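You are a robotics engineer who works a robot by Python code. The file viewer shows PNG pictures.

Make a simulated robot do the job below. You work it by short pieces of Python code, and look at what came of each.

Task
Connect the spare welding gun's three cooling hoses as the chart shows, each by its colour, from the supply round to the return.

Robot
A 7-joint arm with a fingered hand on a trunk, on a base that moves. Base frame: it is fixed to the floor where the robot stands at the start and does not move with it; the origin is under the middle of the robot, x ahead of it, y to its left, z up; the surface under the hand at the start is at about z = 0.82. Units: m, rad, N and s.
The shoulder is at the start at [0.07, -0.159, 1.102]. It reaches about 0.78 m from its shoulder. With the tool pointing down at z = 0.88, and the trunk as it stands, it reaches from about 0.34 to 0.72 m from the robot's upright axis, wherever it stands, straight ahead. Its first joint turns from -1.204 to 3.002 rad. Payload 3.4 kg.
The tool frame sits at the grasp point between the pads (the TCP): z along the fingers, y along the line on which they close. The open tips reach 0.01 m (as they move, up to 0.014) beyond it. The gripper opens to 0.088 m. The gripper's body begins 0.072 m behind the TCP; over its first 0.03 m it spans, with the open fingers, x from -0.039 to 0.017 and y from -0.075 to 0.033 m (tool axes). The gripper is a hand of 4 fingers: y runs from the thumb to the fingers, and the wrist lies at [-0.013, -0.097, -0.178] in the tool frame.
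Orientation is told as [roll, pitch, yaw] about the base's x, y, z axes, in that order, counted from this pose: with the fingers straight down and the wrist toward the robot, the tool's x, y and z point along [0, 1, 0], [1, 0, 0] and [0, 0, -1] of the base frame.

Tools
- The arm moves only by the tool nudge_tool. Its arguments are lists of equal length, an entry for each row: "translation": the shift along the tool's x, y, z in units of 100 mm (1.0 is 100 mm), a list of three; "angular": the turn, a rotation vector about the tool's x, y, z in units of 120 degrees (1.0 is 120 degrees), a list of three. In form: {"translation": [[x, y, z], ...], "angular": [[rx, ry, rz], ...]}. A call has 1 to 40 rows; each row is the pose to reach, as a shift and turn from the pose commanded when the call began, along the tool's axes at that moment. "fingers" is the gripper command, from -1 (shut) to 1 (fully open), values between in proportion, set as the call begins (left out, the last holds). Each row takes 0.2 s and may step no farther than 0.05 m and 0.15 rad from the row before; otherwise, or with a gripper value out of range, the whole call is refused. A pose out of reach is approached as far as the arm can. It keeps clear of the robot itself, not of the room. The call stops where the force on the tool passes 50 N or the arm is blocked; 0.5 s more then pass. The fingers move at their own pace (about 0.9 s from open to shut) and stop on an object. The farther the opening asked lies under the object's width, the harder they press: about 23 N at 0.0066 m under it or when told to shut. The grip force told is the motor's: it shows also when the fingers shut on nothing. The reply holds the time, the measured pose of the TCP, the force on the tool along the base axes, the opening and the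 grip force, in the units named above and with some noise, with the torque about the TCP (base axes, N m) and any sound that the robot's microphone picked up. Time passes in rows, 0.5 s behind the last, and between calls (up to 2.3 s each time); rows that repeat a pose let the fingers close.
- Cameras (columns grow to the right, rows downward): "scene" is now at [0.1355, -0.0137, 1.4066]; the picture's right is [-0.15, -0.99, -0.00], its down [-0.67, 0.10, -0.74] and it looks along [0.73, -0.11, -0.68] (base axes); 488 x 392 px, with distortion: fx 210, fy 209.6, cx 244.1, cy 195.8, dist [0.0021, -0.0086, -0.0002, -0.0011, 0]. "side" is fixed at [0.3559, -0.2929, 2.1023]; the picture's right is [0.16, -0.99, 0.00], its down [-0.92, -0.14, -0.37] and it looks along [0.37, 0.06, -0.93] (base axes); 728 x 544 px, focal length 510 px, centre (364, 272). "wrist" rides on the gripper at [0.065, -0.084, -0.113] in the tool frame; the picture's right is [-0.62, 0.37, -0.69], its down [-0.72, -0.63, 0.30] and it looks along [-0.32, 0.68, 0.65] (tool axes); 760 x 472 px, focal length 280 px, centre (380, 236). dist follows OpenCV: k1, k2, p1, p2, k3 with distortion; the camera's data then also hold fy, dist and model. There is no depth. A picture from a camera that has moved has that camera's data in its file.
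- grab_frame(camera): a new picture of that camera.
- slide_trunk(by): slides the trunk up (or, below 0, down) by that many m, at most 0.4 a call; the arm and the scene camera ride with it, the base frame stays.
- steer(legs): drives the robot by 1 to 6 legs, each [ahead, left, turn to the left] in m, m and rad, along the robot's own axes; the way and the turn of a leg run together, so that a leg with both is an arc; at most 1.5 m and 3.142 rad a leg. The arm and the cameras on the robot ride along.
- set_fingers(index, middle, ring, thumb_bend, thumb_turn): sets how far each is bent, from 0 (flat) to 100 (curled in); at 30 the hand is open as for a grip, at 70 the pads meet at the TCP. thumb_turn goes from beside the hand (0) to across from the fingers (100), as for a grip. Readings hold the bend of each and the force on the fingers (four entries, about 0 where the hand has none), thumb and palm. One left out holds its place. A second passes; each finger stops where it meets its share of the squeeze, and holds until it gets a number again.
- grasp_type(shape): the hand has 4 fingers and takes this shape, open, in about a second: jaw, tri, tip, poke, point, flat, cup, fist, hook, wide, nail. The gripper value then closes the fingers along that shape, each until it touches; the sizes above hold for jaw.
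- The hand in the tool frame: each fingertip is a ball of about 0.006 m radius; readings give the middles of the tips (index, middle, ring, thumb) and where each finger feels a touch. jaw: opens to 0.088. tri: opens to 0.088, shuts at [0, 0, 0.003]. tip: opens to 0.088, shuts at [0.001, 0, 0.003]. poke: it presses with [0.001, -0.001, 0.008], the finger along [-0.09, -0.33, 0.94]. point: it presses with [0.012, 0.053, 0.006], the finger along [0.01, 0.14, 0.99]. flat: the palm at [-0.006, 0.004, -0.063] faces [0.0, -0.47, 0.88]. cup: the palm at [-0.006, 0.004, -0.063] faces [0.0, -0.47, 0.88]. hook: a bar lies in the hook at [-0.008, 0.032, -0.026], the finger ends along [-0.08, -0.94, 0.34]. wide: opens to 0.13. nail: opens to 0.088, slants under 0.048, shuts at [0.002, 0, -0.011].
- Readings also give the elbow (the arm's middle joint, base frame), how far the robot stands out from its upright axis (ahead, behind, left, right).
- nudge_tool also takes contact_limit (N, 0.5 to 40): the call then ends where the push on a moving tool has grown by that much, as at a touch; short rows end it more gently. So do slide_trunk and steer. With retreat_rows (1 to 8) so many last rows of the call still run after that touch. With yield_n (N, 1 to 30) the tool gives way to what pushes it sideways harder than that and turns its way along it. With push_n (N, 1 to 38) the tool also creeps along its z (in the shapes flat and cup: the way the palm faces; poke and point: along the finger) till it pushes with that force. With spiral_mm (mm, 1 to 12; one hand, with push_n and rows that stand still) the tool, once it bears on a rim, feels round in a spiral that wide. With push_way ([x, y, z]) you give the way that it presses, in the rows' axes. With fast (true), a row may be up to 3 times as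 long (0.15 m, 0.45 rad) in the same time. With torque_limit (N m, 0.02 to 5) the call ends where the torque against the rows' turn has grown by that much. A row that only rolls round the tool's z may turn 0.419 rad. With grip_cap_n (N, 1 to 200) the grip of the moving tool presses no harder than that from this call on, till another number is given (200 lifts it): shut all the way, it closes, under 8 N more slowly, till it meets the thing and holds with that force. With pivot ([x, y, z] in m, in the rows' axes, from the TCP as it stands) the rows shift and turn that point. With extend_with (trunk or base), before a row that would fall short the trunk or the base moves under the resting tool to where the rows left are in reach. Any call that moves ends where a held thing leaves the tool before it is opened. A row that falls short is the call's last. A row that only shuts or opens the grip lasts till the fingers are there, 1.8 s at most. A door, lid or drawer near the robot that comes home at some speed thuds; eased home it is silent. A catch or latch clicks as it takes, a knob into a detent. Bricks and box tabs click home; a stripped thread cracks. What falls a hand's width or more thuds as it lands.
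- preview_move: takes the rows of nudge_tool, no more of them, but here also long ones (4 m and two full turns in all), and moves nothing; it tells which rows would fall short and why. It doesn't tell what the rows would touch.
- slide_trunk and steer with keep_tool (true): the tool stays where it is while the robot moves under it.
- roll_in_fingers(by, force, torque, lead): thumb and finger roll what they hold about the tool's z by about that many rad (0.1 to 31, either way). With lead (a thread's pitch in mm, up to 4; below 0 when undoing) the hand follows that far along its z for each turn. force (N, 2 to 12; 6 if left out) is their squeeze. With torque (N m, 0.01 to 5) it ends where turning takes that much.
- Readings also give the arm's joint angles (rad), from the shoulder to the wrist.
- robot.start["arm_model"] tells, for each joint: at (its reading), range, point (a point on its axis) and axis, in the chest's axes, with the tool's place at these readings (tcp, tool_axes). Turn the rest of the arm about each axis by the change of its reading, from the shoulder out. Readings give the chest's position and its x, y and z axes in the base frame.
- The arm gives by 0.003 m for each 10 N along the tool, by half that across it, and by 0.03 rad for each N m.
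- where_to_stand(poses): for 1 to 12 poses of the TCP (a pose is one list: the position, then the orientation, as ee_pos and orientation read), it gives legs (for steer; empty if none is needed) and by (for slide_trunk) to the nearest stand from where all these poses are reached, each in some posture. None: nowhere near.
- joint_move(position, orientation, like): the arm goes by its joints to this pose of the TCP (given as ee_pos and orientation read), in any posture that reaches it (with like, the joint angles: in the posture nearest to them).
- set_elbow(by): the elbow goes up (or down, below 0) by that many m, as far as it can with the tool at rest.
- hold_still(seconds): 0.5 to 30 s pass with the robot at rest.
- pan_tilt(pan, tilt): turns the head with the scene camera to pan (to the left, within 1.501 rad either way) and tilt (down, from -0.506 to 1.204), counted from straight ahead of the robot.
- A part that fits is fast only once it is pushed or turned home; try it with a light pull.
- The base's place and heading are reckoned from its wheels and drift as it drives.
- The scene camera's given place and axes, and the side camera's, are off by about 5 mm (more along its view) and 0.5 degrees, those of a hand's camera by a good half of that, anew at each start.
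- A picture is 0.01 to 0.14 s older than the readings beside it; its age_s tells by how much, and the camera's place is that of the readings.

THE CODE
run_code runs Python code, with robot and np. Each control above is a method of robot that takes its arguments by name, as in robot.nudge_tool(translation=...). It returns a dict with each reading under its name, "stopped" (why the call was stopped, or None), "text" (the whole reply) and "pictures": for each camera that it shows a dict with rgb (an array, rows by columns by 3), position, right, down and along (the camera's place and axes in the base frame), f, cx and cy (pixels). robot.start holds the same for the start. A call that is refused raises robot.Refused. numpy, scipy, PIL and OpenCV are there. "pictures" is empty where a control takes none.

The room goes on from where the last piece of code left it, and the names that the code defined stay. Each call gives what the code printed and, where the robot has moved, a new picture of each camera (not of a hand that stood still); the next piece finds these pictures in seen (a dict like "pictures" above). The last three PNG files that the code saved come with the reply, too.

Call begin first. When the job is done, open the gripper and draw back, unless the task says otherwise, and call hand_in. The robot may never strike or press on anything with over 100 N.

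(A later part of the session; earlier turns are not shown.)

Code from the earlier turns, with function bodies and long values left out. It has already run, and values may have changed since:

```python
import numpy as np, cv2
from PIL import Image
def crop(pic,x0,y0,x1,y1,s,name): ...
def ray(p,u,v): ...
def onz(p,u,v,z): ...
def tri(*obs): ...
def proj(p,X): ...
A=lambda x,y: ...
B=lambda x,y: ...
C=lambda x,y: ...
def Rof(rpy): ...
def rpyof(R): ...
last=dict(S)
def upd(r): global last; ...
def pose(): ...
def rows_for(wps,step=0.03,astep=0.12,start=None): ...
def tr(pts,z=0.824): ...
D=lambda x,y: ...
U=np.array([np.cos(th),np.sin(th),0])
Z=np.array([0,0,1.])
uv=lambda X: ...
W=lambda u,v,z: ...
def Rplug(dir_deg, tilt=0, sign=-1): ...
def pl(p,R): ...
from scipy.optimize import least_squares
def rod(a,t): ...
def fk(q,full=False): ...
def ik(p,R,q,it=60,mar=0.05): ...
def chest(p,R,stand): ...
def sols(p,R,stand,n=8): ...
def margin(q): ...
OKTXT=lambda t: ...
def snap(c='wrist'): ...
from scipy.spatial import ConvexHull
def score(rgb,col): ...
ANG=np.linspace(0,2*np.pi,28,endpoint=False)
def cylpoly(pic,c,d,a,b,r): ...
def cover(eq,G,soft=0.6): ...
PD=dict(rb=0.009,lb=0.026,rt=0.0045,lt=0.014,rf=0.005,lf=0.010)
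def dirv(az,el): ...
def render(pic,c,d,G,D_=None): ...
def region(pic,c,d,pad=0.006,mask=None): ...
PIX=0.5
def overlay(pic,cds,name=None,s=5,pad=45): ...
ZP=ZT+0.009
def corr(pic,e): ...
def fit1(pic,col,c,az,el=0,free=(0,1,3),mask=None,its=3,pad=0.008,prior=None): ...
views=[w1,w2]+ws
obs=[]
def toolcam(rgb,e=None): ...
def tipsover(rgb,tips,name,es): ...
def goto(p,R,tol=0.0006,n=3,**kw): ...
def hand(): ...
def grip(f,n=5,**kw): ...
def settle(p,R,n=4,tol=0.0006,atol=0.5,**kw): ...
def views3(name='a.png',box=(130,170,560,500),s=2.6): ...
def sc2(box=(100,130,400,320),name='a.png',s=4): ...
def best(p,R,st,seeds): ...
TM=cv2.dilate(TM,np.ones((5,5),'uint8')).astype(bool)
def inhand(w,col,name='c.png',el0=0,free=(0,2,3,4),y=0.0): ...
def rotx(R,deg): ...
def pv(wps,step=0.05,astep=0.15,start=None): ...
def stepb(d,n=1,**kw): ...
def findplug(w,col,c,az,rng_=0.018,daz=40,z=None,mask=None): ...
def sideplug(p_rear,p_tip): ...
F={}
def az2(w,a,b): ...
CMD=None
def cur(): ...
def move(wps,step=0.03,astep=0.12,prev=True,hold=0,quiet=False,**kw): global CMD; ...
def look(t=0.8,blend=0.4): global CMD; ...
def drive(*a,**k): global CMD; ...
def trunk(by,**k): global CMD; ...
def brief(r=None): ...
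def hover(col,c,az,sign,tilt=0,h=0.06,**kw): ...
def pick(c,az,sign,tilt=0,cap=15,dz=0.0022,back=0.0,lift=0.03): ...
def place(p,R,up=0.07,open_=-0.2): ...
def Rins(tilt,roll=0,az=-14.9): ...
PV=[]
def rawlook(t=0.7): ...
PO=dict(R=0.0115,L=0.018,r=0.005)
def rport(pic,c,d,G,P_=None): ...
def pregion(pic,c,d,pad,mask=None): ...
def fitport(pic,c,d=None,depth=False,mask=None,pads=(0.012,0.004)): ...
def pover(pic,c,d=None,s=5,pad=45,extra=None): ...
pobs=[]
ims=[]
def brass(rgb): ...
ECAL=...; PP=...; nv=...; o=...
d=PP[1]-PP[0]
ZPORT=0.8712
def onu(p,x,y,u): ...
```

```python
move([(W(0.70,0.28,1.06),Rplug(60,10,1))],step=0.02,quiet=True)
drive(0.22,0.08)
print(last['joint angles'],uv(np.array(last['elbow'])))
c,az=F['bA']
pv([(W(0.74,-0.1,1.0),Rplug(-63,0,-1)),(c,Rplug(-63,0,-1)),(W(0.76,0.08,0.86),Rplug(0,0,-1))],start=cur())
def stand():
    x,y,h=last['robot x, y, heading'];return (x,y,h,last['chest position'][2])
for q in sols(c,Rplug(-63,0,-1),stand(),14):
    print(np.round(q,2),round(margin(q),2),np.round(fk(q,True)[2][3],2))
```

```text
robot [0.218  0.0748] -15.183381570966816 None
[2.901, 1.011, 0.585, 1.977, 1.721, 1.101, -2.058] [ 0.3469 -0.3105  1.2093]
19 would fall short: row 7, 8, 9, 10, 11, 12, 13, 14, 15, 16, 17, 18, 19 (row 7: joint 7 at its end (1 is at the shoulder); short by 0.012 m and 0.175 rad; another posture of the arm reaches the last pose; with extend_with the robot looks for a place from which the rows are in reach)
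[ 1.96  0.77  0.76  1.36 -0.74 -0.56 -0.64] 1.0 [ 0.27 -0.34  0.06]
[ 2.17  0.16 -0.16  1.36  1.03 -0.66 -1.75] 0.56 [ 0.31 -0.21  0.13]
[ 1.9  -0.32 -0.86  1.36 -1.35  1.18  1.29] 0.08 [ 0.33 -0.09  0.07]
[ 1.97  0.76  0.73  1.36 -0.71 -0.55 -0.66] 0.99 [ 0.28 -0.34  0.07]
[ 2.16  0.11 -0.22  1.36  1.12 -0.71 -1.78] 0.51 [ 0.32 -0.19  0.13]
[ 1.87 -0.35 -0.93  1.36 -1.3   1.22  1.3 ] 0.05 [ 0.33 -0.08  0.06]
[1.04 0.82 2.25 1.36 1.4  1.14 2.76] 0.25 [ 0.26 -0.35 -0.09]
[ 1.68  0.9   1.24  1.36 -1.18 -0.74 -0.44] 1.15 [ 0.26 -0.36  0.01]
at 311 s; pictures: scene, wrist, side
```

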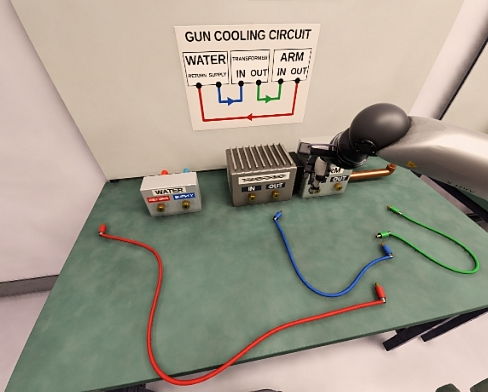

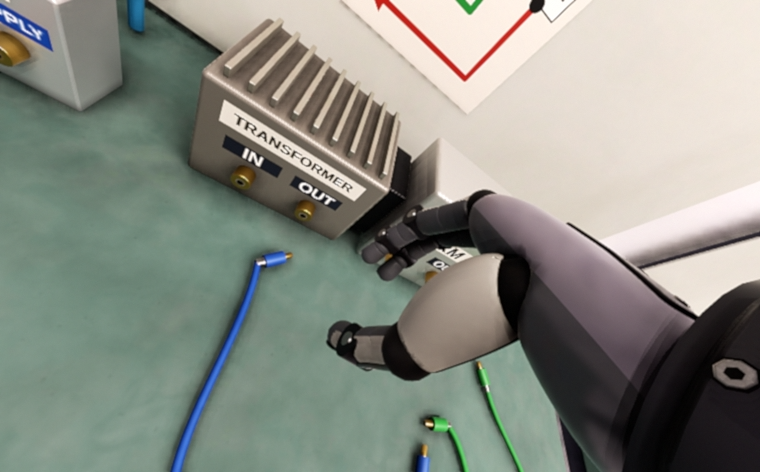

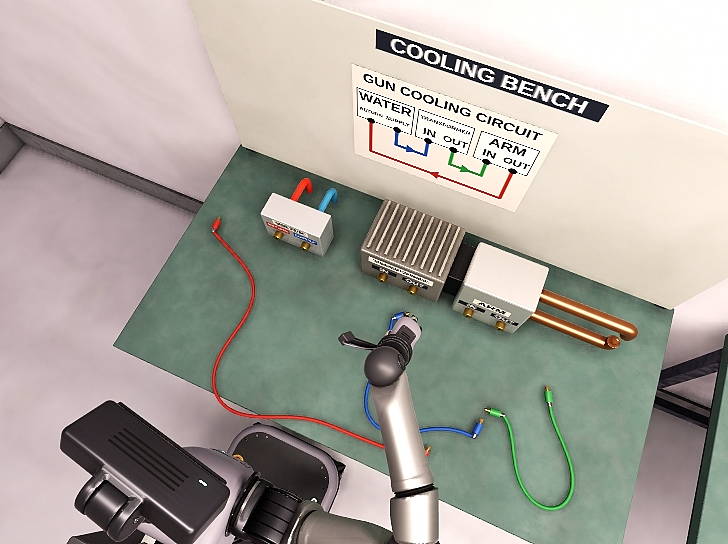

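```python
def world(q):
    x,y,h,zc=stand();Rz=rod(Z,h);p,R,pts,_=fk(q,True);o=np.array([x,y,zc]);return Rz@p+o,Rz@R,pts@Rz.T+o
def jmove(p,R,like,go=True):
    global CMD
    q,e=ik(*chest(p,R,stand()),like,it=100);qa=np.array(last['joint angles'])
    path=[world(qa+(q-qa)*s) for s in np.linspace(0,1,15)];tc=np.array([uv(a[0]) for a in path]);el=np.array([uv(a[2][3]) for a in path])
    print('q',np.round(q,2),'e',round(e,4),'tcp u max',tc[:,0].max().round(3),'z min',tc[:,2].min().round(3),'elbow z min',el[:,2].min().round(3))
    if go:
        assert e<0.003
        CMD=None;upd(robot.joint_move(position=list(map(float,p)),orientation=list(map(float,rpyof(R))),like=list(map(float,q))));upd(robot.hold_still(seconds=0.5));brief();print(last['joint angles'])
QM=[2.3,0.8,0.7,1.7,-0.6,-0.7,-0.7];QP=[2.3,0.8,1.0,1.7,1.2,1.3,-1.0]
move([(W(0.68,-0.13,1.10),None)],quiet=True)
jmove(W(0.68,-0.12,1.10),Rplug(-63,10,-1),QM)
```

```text
q [ 2.86  1.03  0.73  1.85 -1.03 -1.11 -0.17] e 0.0003 tcp u max 0.776 z min 1.1 elbow z min 1.203
t 317.4 uvz [ 0.6803 -0.1208  1.0997] rpy [-9.7  0.  27.2] F [0.5 0.3 0.2] T [0.0, 0.02, 0.02] w 0.0351 g 0.1 stop None
[2.848, 1.03, 0.747, 1.847, -1.021, -1.11, -0.168]
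at 317 s; pictures: scene, wrist, side
```

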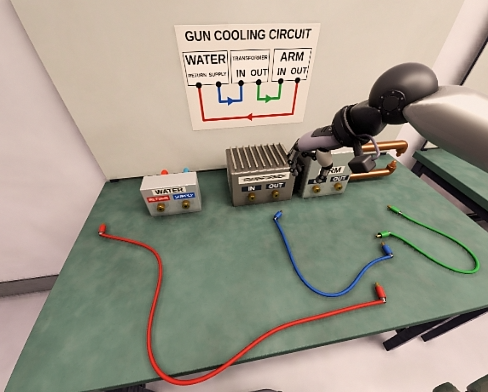

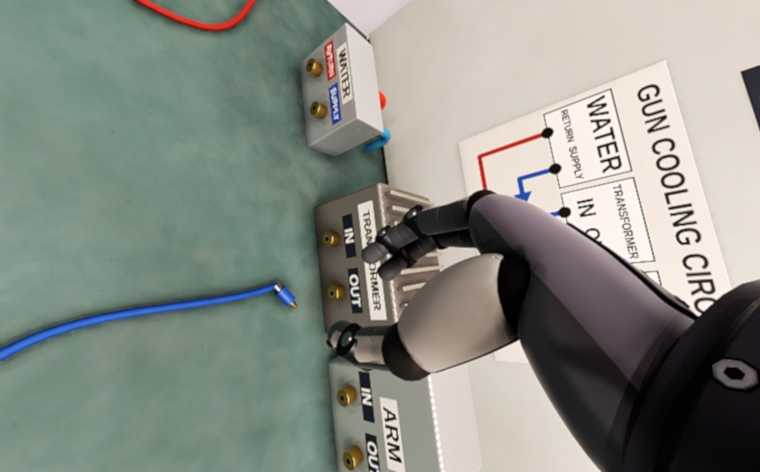

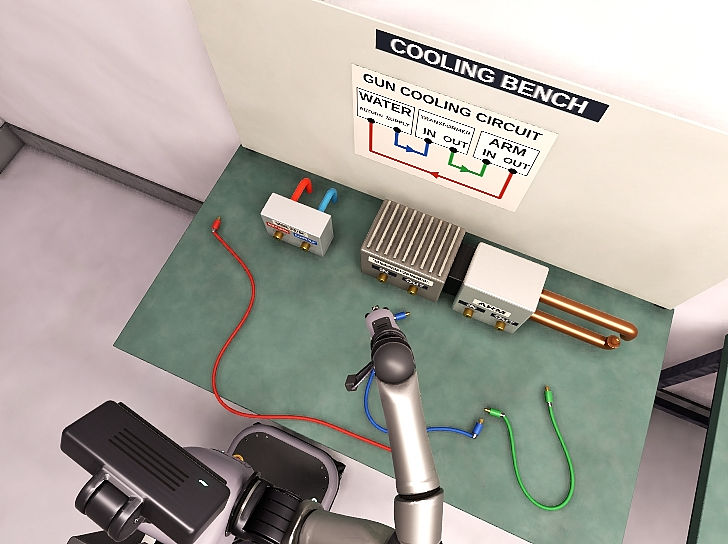

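```python
c,az=F['bA']
move([(W(0.79,-0.115,0.92),Rplug(az,22,-1))],step=0.02,hold=1,fingers=-0.38)
w=look();c,az=findplug(w,'b',c,az);overlay(w,[(c,dirv(np.radians(az),0))],'b.png',s=5,pad=60)
def getport(w,u,v,show=None,mask=None):
    c,e=fitport(w,W(u,v,ZPORT),mask=mask);o=w['position'];c=o+(c-o)*(ZPORT-o[2])/(c[2]-o[2])
    c,e=fitport(w,c,pads=(0.004,),mask=mask);c=o+(c-o)*(ZPORT-o[2])/(c[2]-o[2])
    if show: Image.fromarray(pover(w,c,s=6)).save(show)
    print('port',np.round(uv(c),4),round(e,3));return c
getport(w,0.868,-0.043,'a.png')
```

```text
t 320.9 uvz [ 0.7909 -0.1167  0.921 ] rpy [-22.1   0.   26.7] F [-0.5 -0.6 -0.5] T [-0.02, 0.0, -0.01] w 0.027 g 0.0 stop None
plug b uv [ 0.8131 -0.1227  0.8297] az -60.2 score 1.41 rms 0.191
port [ 0.8672 -0.0436  0.8712] 0.18
at 322 s; pictures: scene, wrist, side, b.png, a.png
```

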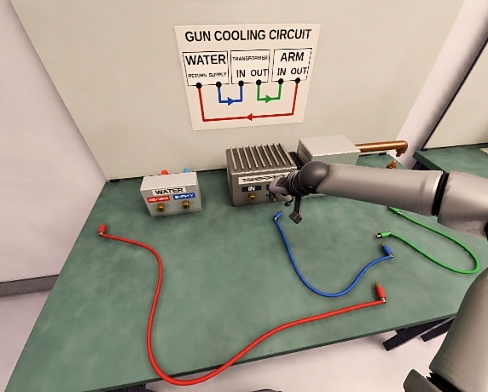

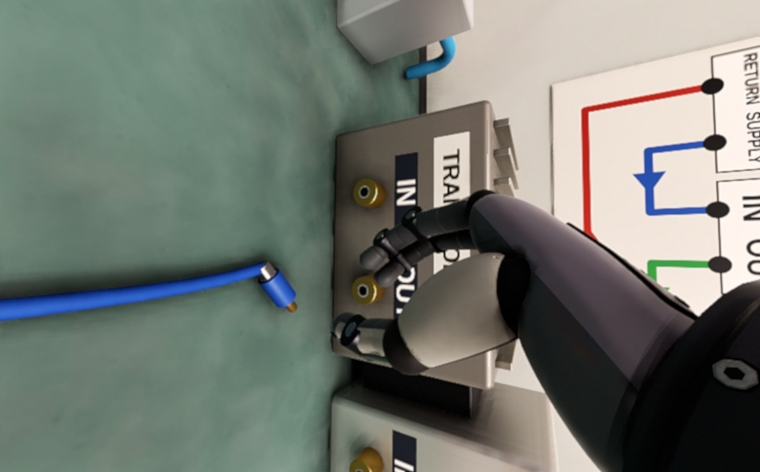

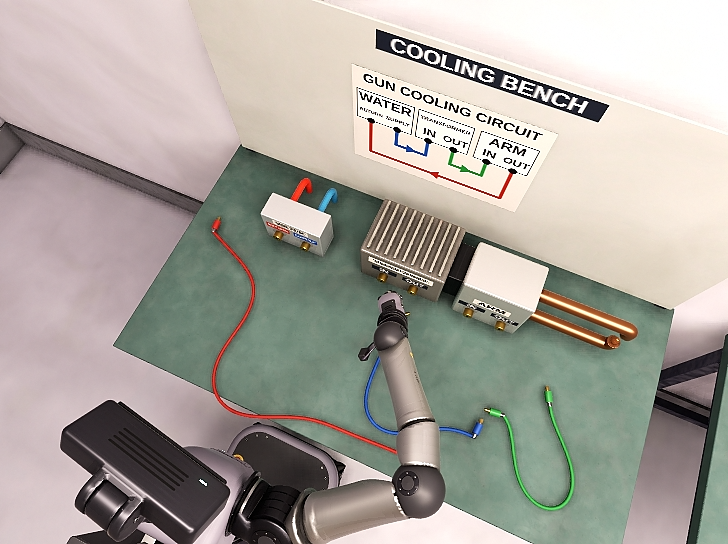

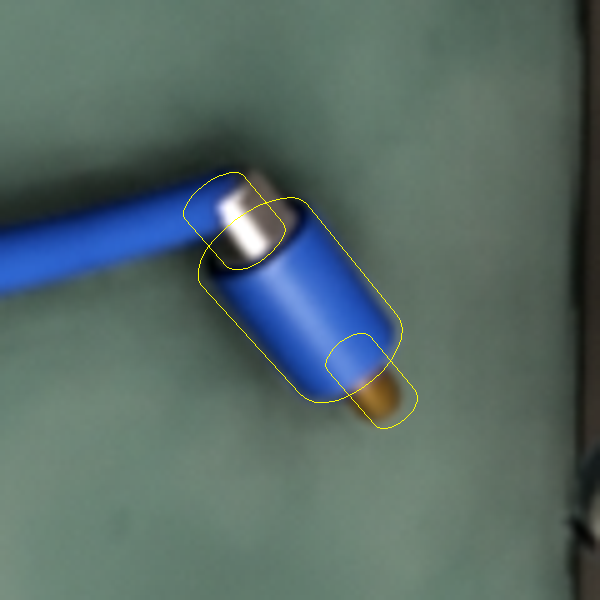

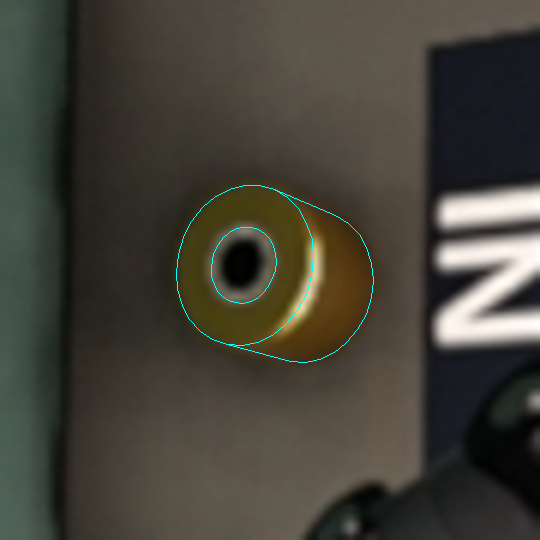

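```python
c=c+W(0.0007,0,0)
move([(c+W(-0.012,0.0,0.035),Rplug(-65,22,-1))],step=0.008,contact_limit=4)
pick(c,-65,-1,tilt=22,dz=0.003,cap=200,lift=0.012)
p,R=cur();move([(p+W(-0.04,0.01,0.03),R)],step=0.01,hold=1);hand()
w=look();crop(w,290,230,430,350,7,'b.png')
```

```text
t 324.6 uvz [ 0.8019 -0.1227  0.8652] rpy [-22.2  -0.4  24.6] F [ 0.3  0.5 -0.2] T [0.0, 0.0, 0.0] w 0.027 g 0.2 stop None
t 327.3 uvz [ 0.814  -0.1207  0.8329] rpy [-22.1   0.1  24.9] F [-0.8  1.   0.1] T [0.03, 0.0, -0.01] w 0.027 g 0.0 stop None
t 329.2 uvz [ 0.8134 -0.1219  0.8337] rpy [-22.2   0.   24.9] F [ 0.2 -0.1  1.4] T [-0.03, -0.02, -0.01] w 0.01 g 23.2 stop None
tips [[0.0084, 0.0118, 0.0032], [-0.0073, 0.0113, 0.0028], [-0.0207, -0.0058, -0.0523], [-0.0001, -0.0109, 0.002]] ff [10.7, 10.2, 0.0, 0.0, 20.4, 0.1] touch [[0.0083, 0.0089, 0.0029], [-0.007, 0.0077, 0.0049], None, [0.0007, -0.0072, 0.0026]] q [2.11, 0.768, 0.634, 1.686, -1.894, -0.414, 0.354]
t 330.6 uvz [ 0.813  -0.122   0.8443] rpy [-22.1   0.1  24.9] F [ 0.6 -0.3 -0.6] T [0.01, 0.0, 0.03] w 0.0049 g 10.7 stop None
t 332.6 uvz [ 0.7724 -0.1112  0.8751] rpy [-22.1   0.   24.9] F [ 0.9  0.  -1. ] T [0.01, 0.04, -0.05] w 0.0042 g 10.6 stop None
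tips [[0.0072, 0.012, 0.0037], [-0.008, 0.0007, 0.0002], [-0.0213, -0.0032, -0.0556], [-0.0007, -0.0085, 0.0022]] ff [8.1, 0.1, 0.0, 0.0, 8.8, 0.0] touch [[0.0067, 0.0085, 0.0042], None, None, [0.0009, -0.0045, 0.0035]] q [2.279, 0.873, 0.627, 1.901, -1.918, -0.545, 0.393]
at 333 s; pictures: scene, wrist, side, b.png
```

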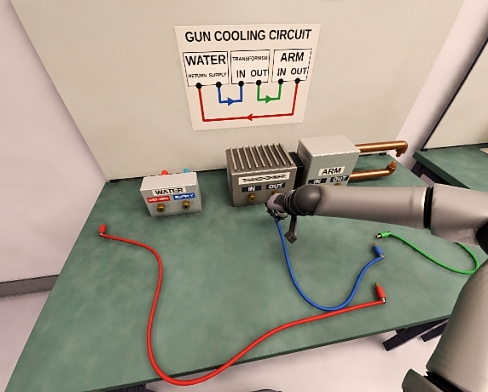

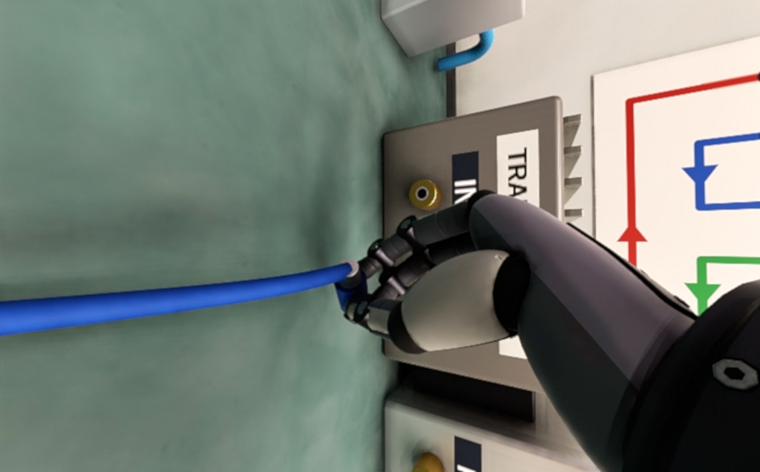

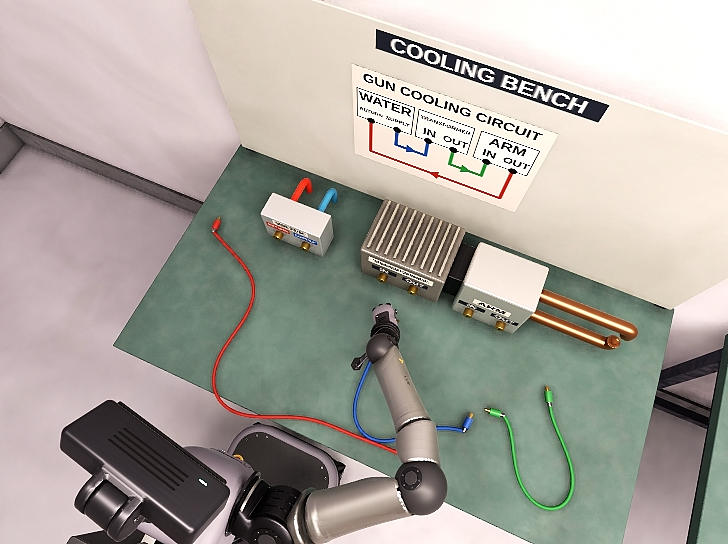

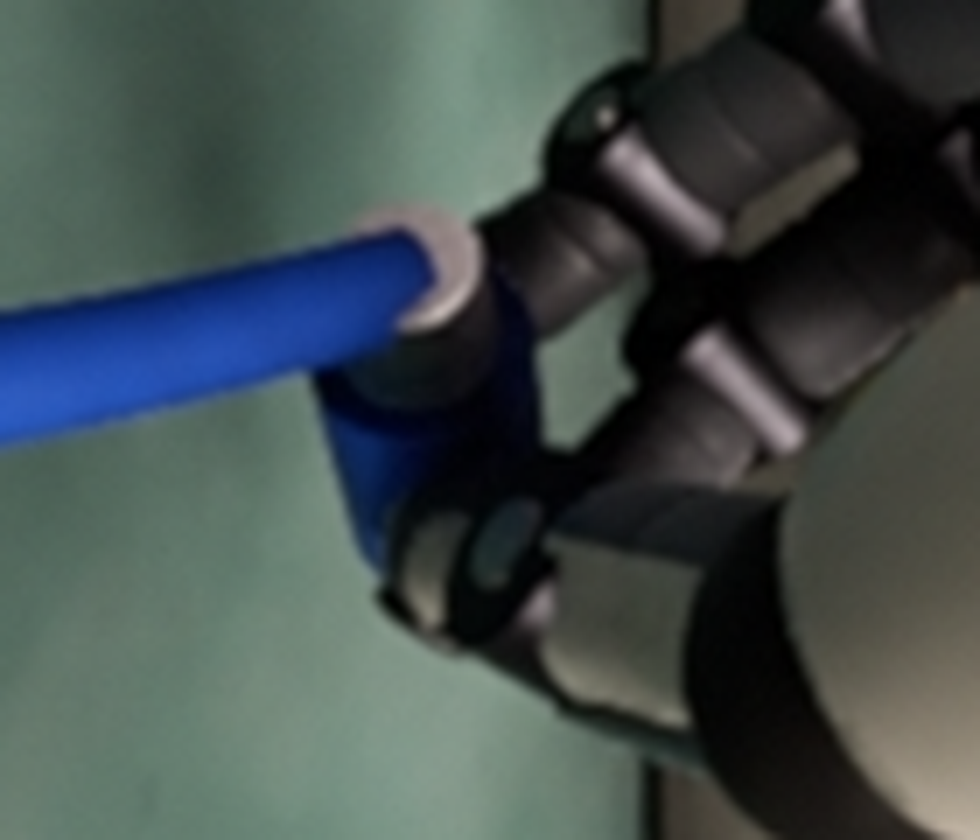

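```python
Rp=Rplug(-20,22,-1)
move([(W(0.77,-0.03,0.865),Rplug(-40,22,-1)),(W(0.765,0.09,0.86),Rp)],step=0.01,hold=1);hand()
place(W(0.765,0.09,0.838),Rp,up=0.07)
w=look()
sd=snap('side');crop(sd,200,200,560,500,3,'a.png')
```

```text
t 338.3 uvz [0.765  0.0897 0.86  ] rpy [-21.9   0.1  70. ] F [ 0.3  0.4 -0.2] T [-0.01, 0.02, -0.01] w 0.0042 g 10.1 stop None
tips [[0.0072, 0.012, 0.0037], [-0.0076, 0.0005, 0.0006], [-0.0213, -0.0032, -0.0556], [-0.0002, -0.0089, 0.0026]] ff [8.0, 0.0, 0.0, 0.0, 8.7, 0.0] touch [[0.0067, 0.0087, 0.0042], None, None, [0.0026, -0.0052, 0.004]] q [1.943, 0.552, 0.997, 1.686, -1.211, -0.449, -0.684]
t 340.9 uvz [0.764  0.0898 0.8421] rpy [-22.1   0.1  70. ] F [-0.5 -0.1 -0.3] T [-0.02, -0.02, 0.0] w 0.0041 g 14.9 stop stopped in row 5: the force on the tool changed by as much as was asked; the commanded pose now lies on the row's line, as far along as the tool got
t 342.8 uvz [0.7641 0.0897 0.8421] rpy [-22.1   0.1  70. ] F [-0.   0.1 -0.1] T [0.01, 0.0, 0.0] w 0.0355 g 0.1 stop None
t 344.6 uvz [0.7643 0.0891 0.9116] rpy [-22.1   0.1  69.9] F [ 0.6 -0.7 -0.8] T [-0.01, 0.0, 0.0] w 0.0355 g 0.0 stop None
at 345 s; pictures: scene, wrist, side, a.png
```

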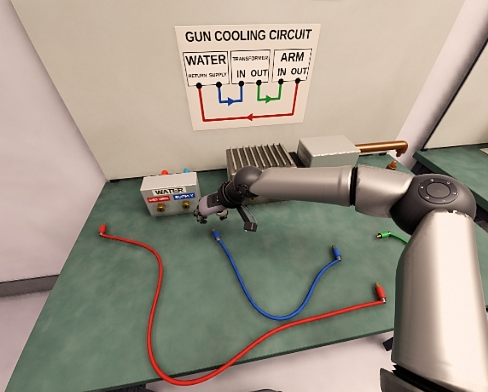

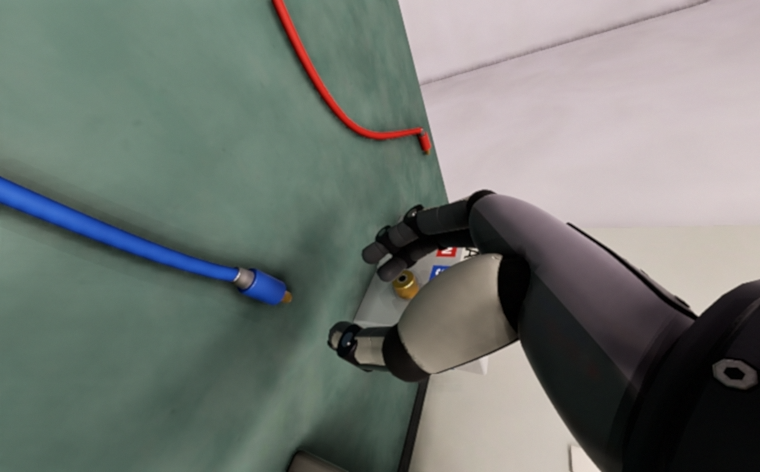

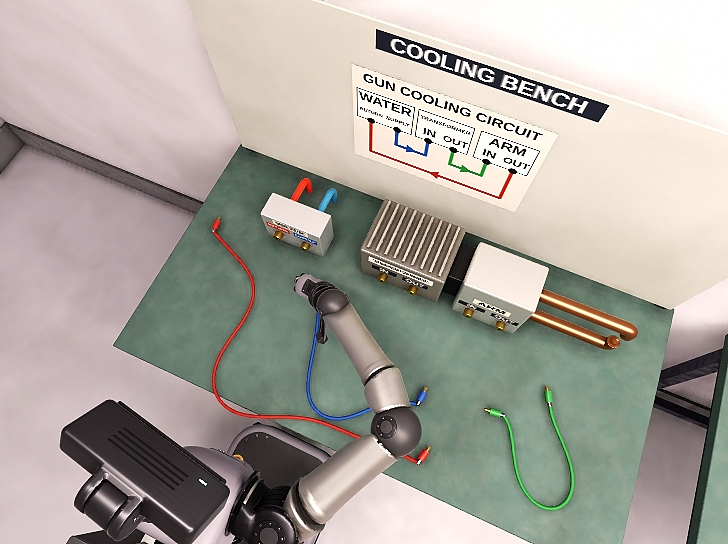

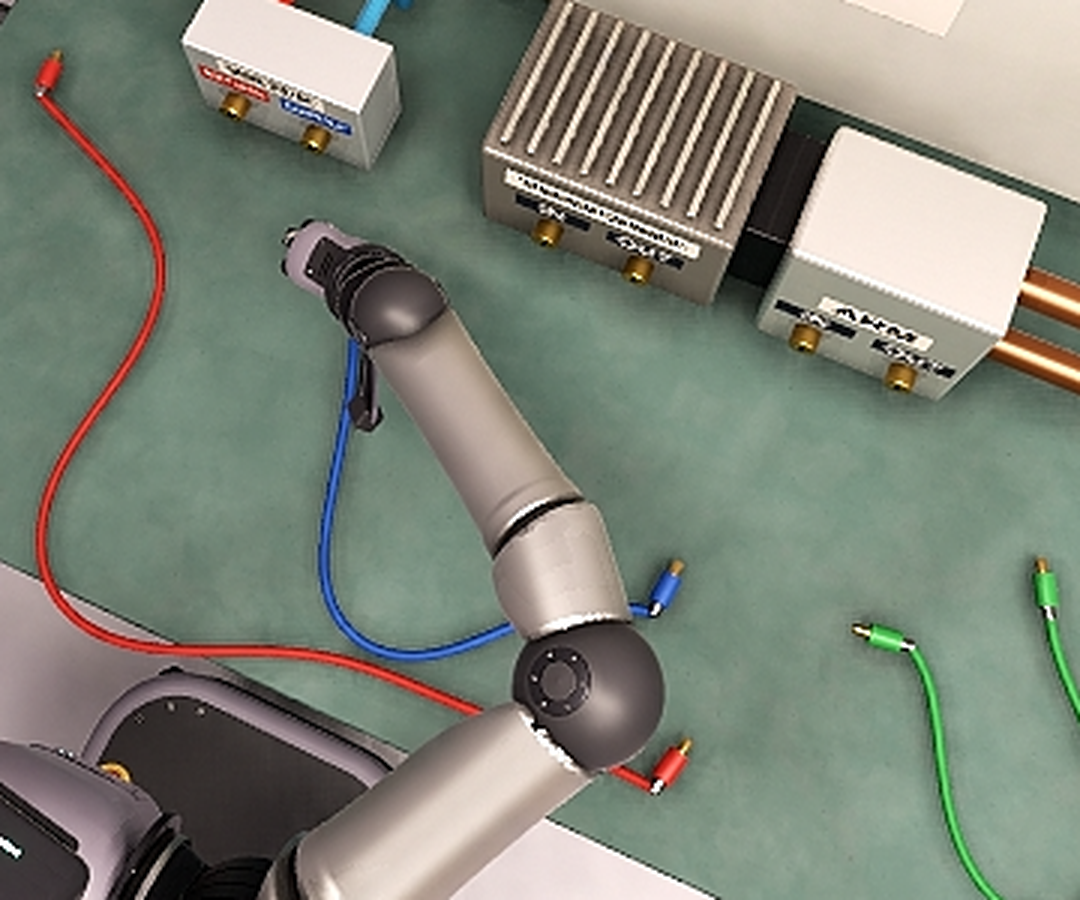

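```python
PD.update(rf=0.0056)
def region(pic,c,d,pad=0.006,mask=None):
    h=PD['lb']/2;q,eq=cylpoly(pic,c,d,-h-0.003,h+PD['lt']+pad,PD['rb']+pad)
    H,Wd=pic['rgb'].shape[:2];x0,y0=np.maximum(q.min(0).astype(int),0);x1,y1=np.minimum(q.max(0).astype(int)+2,[Wd,H])
    xx,yy=np.meshgrid(np.arange(x0,x1),np.arange(y0,y1));I=np.c_[xx.ravel(),yy.ravel()]
    k=((I+PIX)@eq[:,:2].T+eq[:,2]).max(1)<0
    e2=cylpoly(pic,c,d,-h-0.016,-h-0.006,0.008)[1]
    if (pic['position']-c)@d<-h: k&=((I+PIX)@e2[:,:2].T+e2[:,2]).max(1)>0
    if mask is not None: k&=~mask[I[:,1],I[:,0]]
    return I[k]
F['bA']=findplug(w,'b',*az2(w,(236,275),(293,298)))
move([(W(0.68,-0.10,1.10),Rplug(-63,10,-1))],step=0.03,quiet=True)
jmove(W(0.68,-0.2,1.08),Rplug(15,10,1),QP)
drive(0.21,0.48)
c,az=hover('b',*F['bA'],1,tilt=10)
```

```text
plug b uv [0.7665 0.089  0.8297] az 3.1 score 1.44 rms 0.066
q [ 2.58  1.09  1.04  1.95  1.43  1.76 -1.38] e 0.0 tcp u max 0.798 z min 1.08 elbow z min 1.178
t 352.8 uvz [ 0.6795 -0.1991  1.0784] rpy [  9.9   0.2 -75.1] F [ 0.3 -0.3  0.2] T [0.0, -0.01, 0.0] w 0.0358 g 0.1 stop None
[2.623, 1.073, 0.988, 1.951, 1.454, 1.737, -1.377]
robot [0.2083 0.4812] -15.183381570966816 None
plug b uv [0.7662 0.091  0.8297] az 2.9 score 1.6 rms 0.057
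at 360 s; pictures: scene, wrist, side, b.png
```

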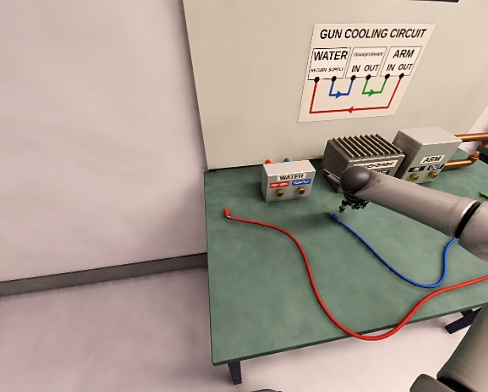

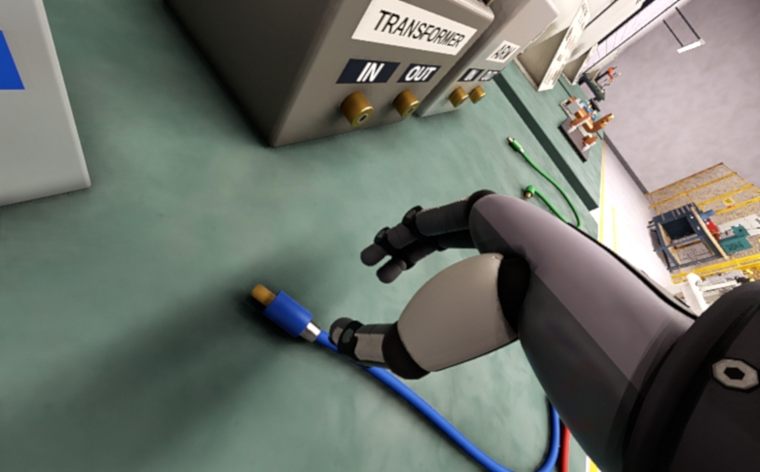

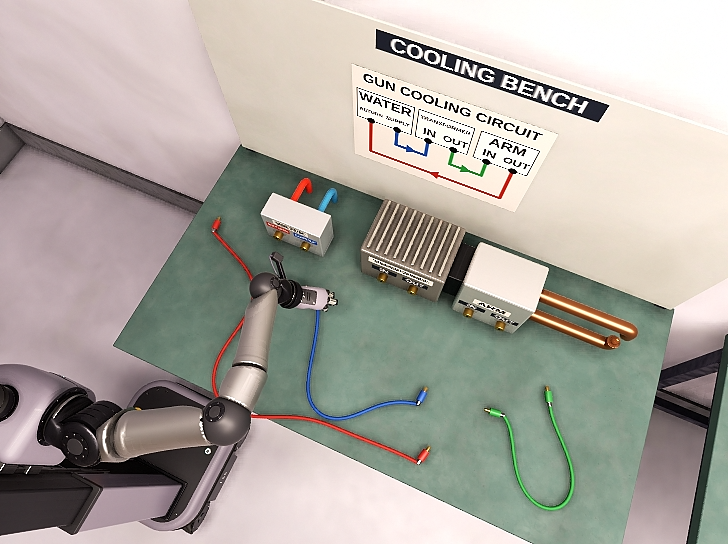

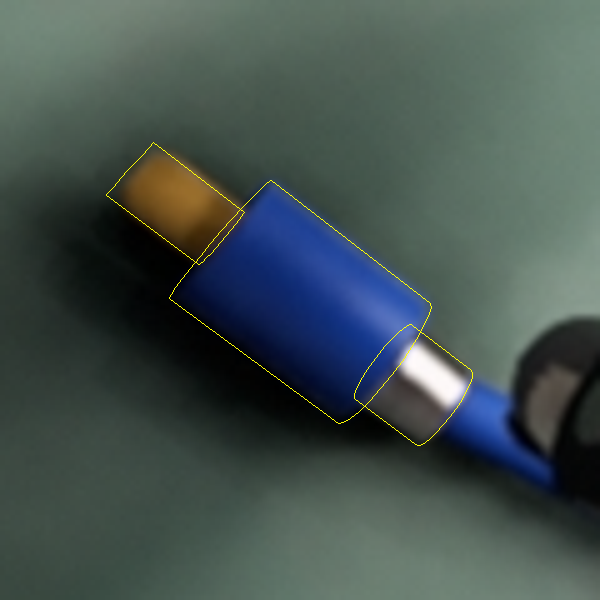

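```python
def pick2(c,az,sign,tilt=8,cap=15,back=0.0022,lift=0.025):
    global CMD
    R=Rplug(az,tilt,sign);d=dirv(np.radians(az),0)
    p=np.array(c)-back*d-0.0033*R[:,2]*np.array([1,1,0])
    move([(p+[0,0,0.025],R)],step=0.015,hold=1,quiet=True,fingers=-0.38);look(0.5)
    move([(p+[0,0,0.008],R)],step=0.006,quiet=True,contact_limit=4)
    move([(p+[0,0,-0.002],R)],step=0.0015,contact_limit=2.5)
    upd(robot.hold_still(seconds=0.5));CMD=None;q,Rq=pose();print('at',np.round(uv(q-p)*1000,1),'F',last['mean force'])
    grip(-1,6,grip_cap_n=cap);hand()
    p,R=cur();move([(p+[0,0,lift],R)],step=0.005,hold=1);hand()
pick2(c,az,1)
w=look();ch,dh=inhand(w,'b',el0=8,free=(0,2,4))
```

```text
t 364.6 uvz [0.7637 0.0886 0.8307] rpy [  7.8  -0.2 -87. ] F [ 0.4 -1.   1.3] T [-0.05, -0.01, 0.03] w 0.0265 g 0.1 stop stopped in row 7: the force on the tool changed by as much as was asked; the commanded pose now lies on the row's line, as far along as the tool got
at [ 0.1 -1.6  1. ] F [0.23, -0.23, 0.66]
t 366.9 uvz [0.7636 0.0886 0.8304] rpy [  7.8  -0.2 -87. ] F [ 0.  -0.2  0.8] T [0.02, 0.0, -0.03] w 0.0097 g 14.8 stop None
tips [[0.0073, 0.0095, 0.0043], [-0.008, 0.0105, 0.0032], [-0.0207, -0.0058, -0.0525], [-0.0005, -0.0129, 0.0015]] ff [8.2, 7.1, 0.0, 0.0, 14.8, 0.0] touch [[0.007, 0.0074, 0.0037], [-0.008, 0.0082, 0.0031], None, [-0.0004, -0.0104, 0.0022]] q [2.059, 0.988, 0.709, 1.555, 1.143, 1.176, -1.155]
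t 368.6 uvz [0.7628 0.0895 0.8562] rpy [  7.8  -0.2 -87. ] F [-0.2  0.  -0.7] T [-0.01, 0.01, 0.04] w 0.01 g 15.3 stop None
tips [[0.0071, 0.01, 0.004], [-0.008, 0.0105, 0.0032], [-0.0205, -0.0038, -0.0549], [-0.0005, -0.0129, 0.0015]] ff [8.5, 6.4, 0.0, 0.0, 14.9, 0.0] touch [[0.0059, 0.0067, 0.0042], [-0.0076, 0.0083, 0.0024], None, [0.0003, -0.0105, 0.0021]] q [2.119, 1.002, 0.716, 1.569, 1.169, 1.22, -1.197]
in hand c,az,el [ 0.4  0.   4.1  0.  14.8] tip [26.5  0.  11. ] rms 0.095
at 369 s; pictures: scene, wrist, side, c.png
```

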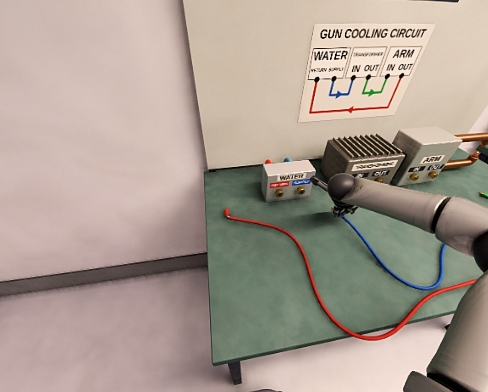

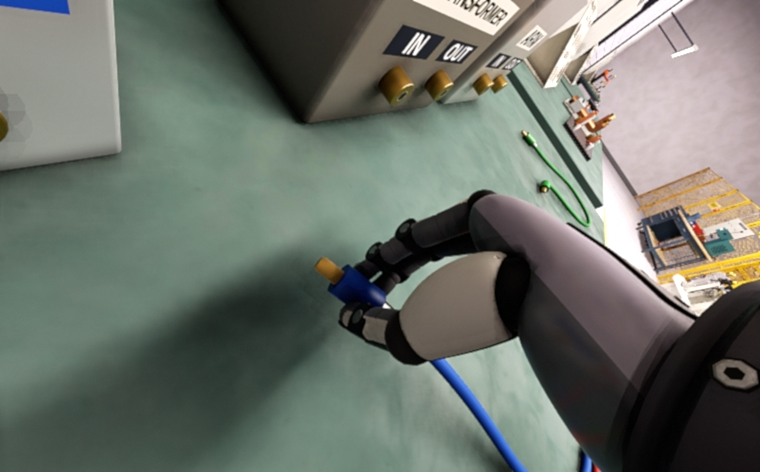

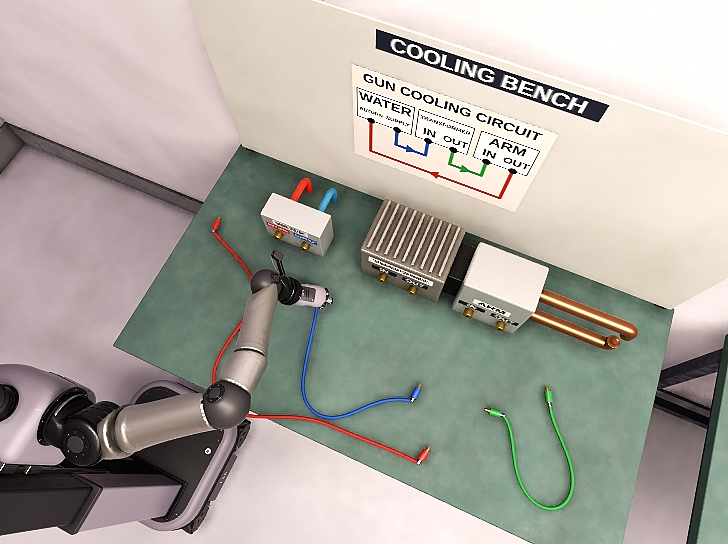

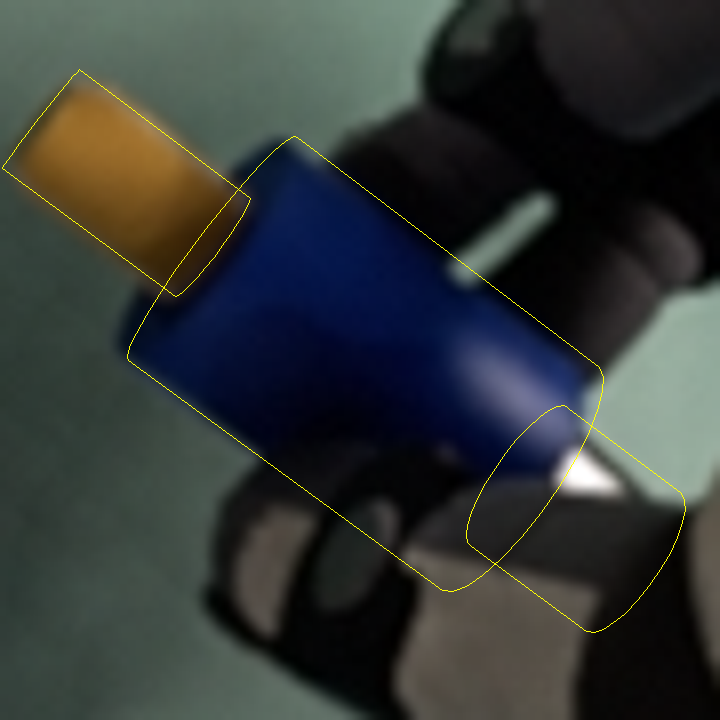

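```python
def cylpoly(pic,c,d,a,b,r,ch=0.0):
    e1=np.cross(d,[0,0,1.]);e1/=np.linalg.norm(e1);e2=np.cross(d,e1)
    ring=(np.cos(ANG)[:,None]*e1+np.sin(ANG)[:,None]*e2)
    if r==PD['rt']: P_=np.vstack([c+a*d+r*ring,c+(b-0.002)*d+r*ring,c+b*d+(r-0.0012)*ring])
    else: P_=np.vstack([c+a*d+r*ring,c+b*d+r*ring])
    q=proj(pic,P_);h=ConvexHull(q);return q[h.vertices],h.equations
def touches(n=4):
    T=[]
    for i in range(n):
        upd(robot.hold_still(seconds=0.5));t=last.get('touch')
        if t and all(t[k] is not None for k in (0,1,3)): T.append([t[0],t[1],t[3]])
    T=np.mean(T,0)*1000;y=((T[0,1]+T[1,1])/2+T[2,1])/2;az=np.degrees(np.arctan2(T[0,1]-T[1,1],T[0,0]-T[1,0]))
    print('touch',np.round(T,1).tolist(),'y',round(y,2),'az',round(az,1));return y,az
def inhand2(w,col,y,az,el,sy_=0.6,saz=2.5,sel=4,x0=2.0,name='c.png',mask=None):
    tc=toolcam(w['rgb']);sg=score(tc['rgb'],col);sy=score(tc['rgb'],'y');x=np.array([x0,y,2.0,az,el]);mask=TM if mask is None else mask
    for pad in (0.008,0.004,0.004):
        I=region(tc,x[:3]/1000,dirv(*np.radians(x[3:])),pad,mask);G=I+PIX;a=sg[I[:,1],I[:,0]];b=sy[I[:,1],I[:,0]];xb=x.copy()
        def res(q):
            xx=xb+q-100;mc,my=render(tc,xx[:3]/1000,dirv(*np.radians(xx[3:])),G)
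            return np.r_[(mc-a)/0.6,(my-b)/0.8,(xx[1]-y)/sy_,(xx[3]-az)/saz,(xx[4]-el)/sel]
        o=least_squares(res,np.full(5,100.),diff_step=1e-3,xtol=1e-5,max_nfev=40);x=xb+o.x-100
    c=x[:3]/1000;d=dirv(*np.radians(x[3:]));overlay(tc,[(c,d)],name,s=8)
    print('in hand',np.round(x,1),'tip',np.round((c+d*0.027)*1000,1),'rms',round(0.6*np.sqrt(np.mean(o.fun**2)),3));return c,d
y,a=touches(6)
w=look()
ch,dh=inhand2(w,'b',y,a,8)
ch,dh=inhand2(w,'b',y,a,8,0.1,0.3,20,name='b.png')
```

```text
touch [[5.9, 7.2, 4.0], [-7.8, 8.1, 2.8], [-0.0, -10.0, 2.1]] y -1.18 az -3.9
in hand [ 0.1  1.   5.5 -3.6 10.4] tip [26.6 -0.7 10.3] rms 0.091
in hand [ 1.2 -1.   2.7 -3.6  9.6] tip [27.8 -2.6  7.3] rms 0.096
at 373 s; pictures: scene, wrist, side, c.png, b.png
```

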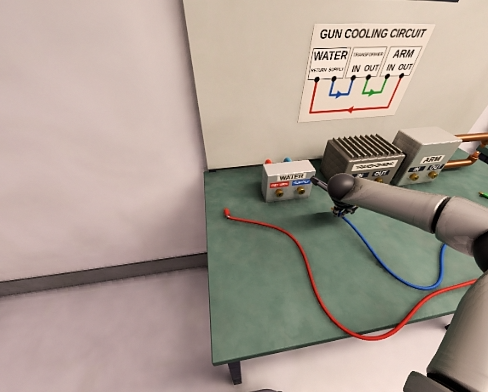

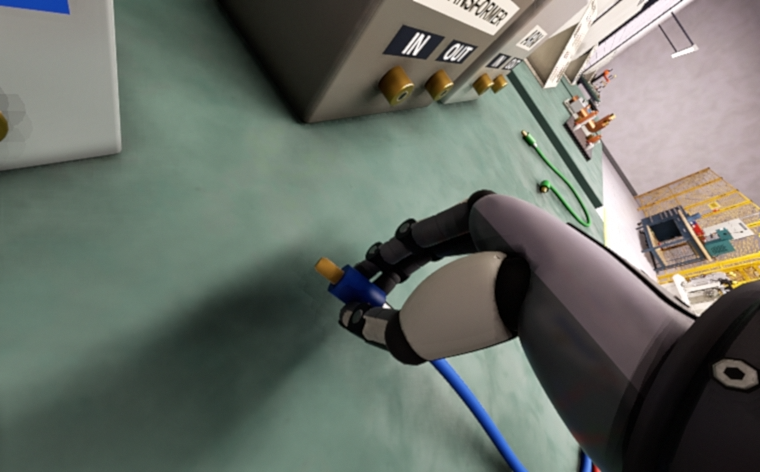

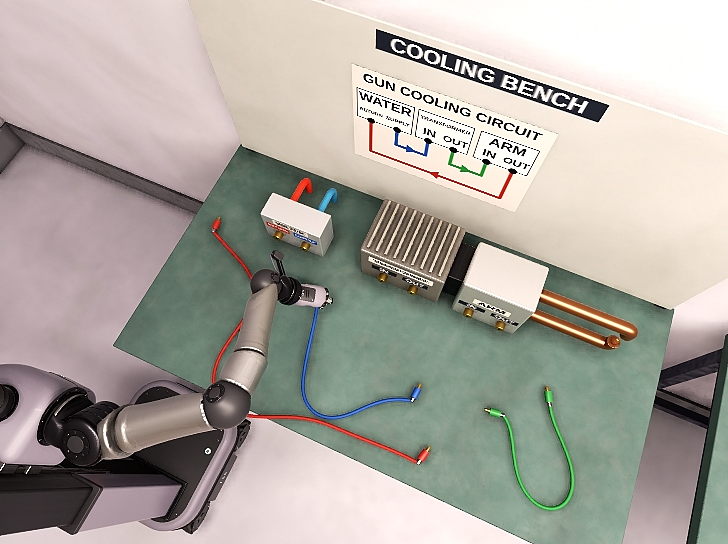

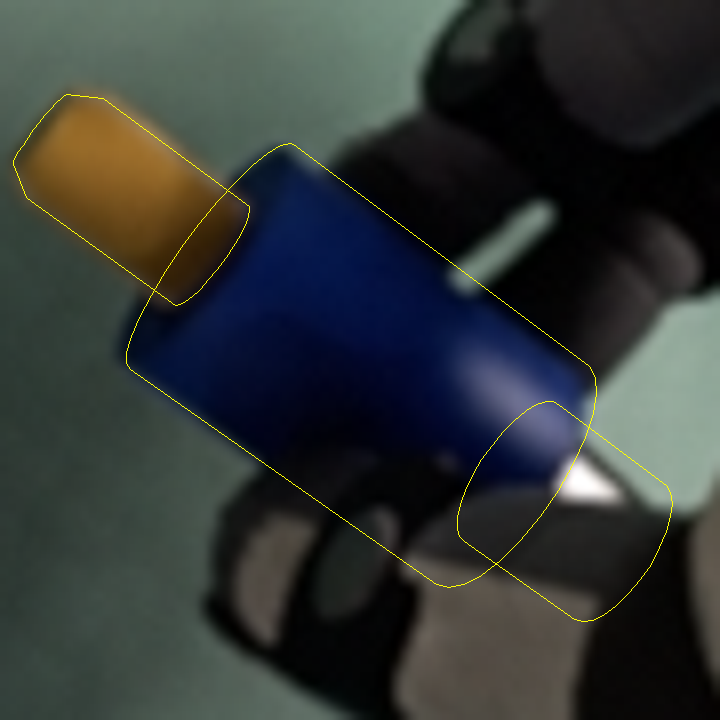

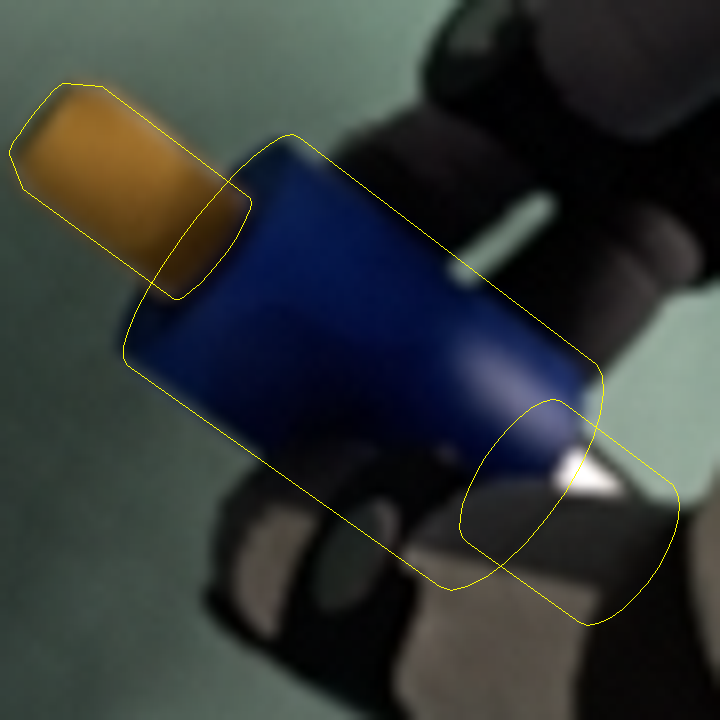

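```python
def Ralign(dh,sign=1,roll=0,d=None):
    d=U if d is None else d
    R=Rplug(np.degrees(np.arctan2(d[1],d[0])),0,sign);a=R@dh;ax=np.cross(a,d);s=np.linalg.norm(ax)
    R=rod(ax/s,np.arctan2(s,a@d))@R
    return rod(d,np.radians(roll))@R
def tcp_for(port,gap,R,ch,dh): return port-gap*U-R@(ch+0.027*dh)
HM=TM.copy();m=np.zeros((472,760),'uint8');cv2.circle(m,(326,268),16,1,-1);cv2.circle(m,(355,285),32,1,-1);HM|=m.astype(bool)
Ri=Ralign(dh);port=W(0.8665,0.180,ZPORT)
move([(W(0.765,0.11,0.88),Ri),(tcp_for(port,0.045,Ri,ch,dh),Ri)],step=0.01,hold=1)
w=look();p1=getport(w,0.8665,0.180,'a.png',HM)
move([(tcp_for(p1,0.025,Ri,ch,dh),Ri)],step=0.008,hold=1)
w=look();p2=getport(w,*uv(p1)[:2],'b.png',HM)
y,a=touches(3);ch2,dh2=inhand2(w,'b',y,a,9,0.1,0.3,20)
```

```text
t 376.2 uvz [0.7932 0.1804 0.8735] rpy [   9.5    0.5 -108.3] F [-0.3 -0.6 -0.5] T [0.01, 0.02, 0.02] w 0.01 g 14.7 stop None
port [0.8677 0.1791 0.8712] 0.156
t 378.2 uvz [0.8143 0.1773 0.8757] rpy [   9.5    0.6 -108.3] F [ 0.4 -0.4 -0.1] T [0.02, -0.05, 0.01] w 0.01 g 15.6 stop None
port [0.8676 0.1794 0.8712] 0.12
touch [[6.0, 7.1, 3.7], [-8.1, 8.1, 3.1], [0.3, -10.0, 2.1]] y -1.18 az -4.3
in hand [ 1.  -0.9  3.  -3.6  8.4] tip [27.7 -2.6  6.9] rms 0.098
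at 381 s; pictures: scene, wrist, side, a.png, b.png, c.png
```

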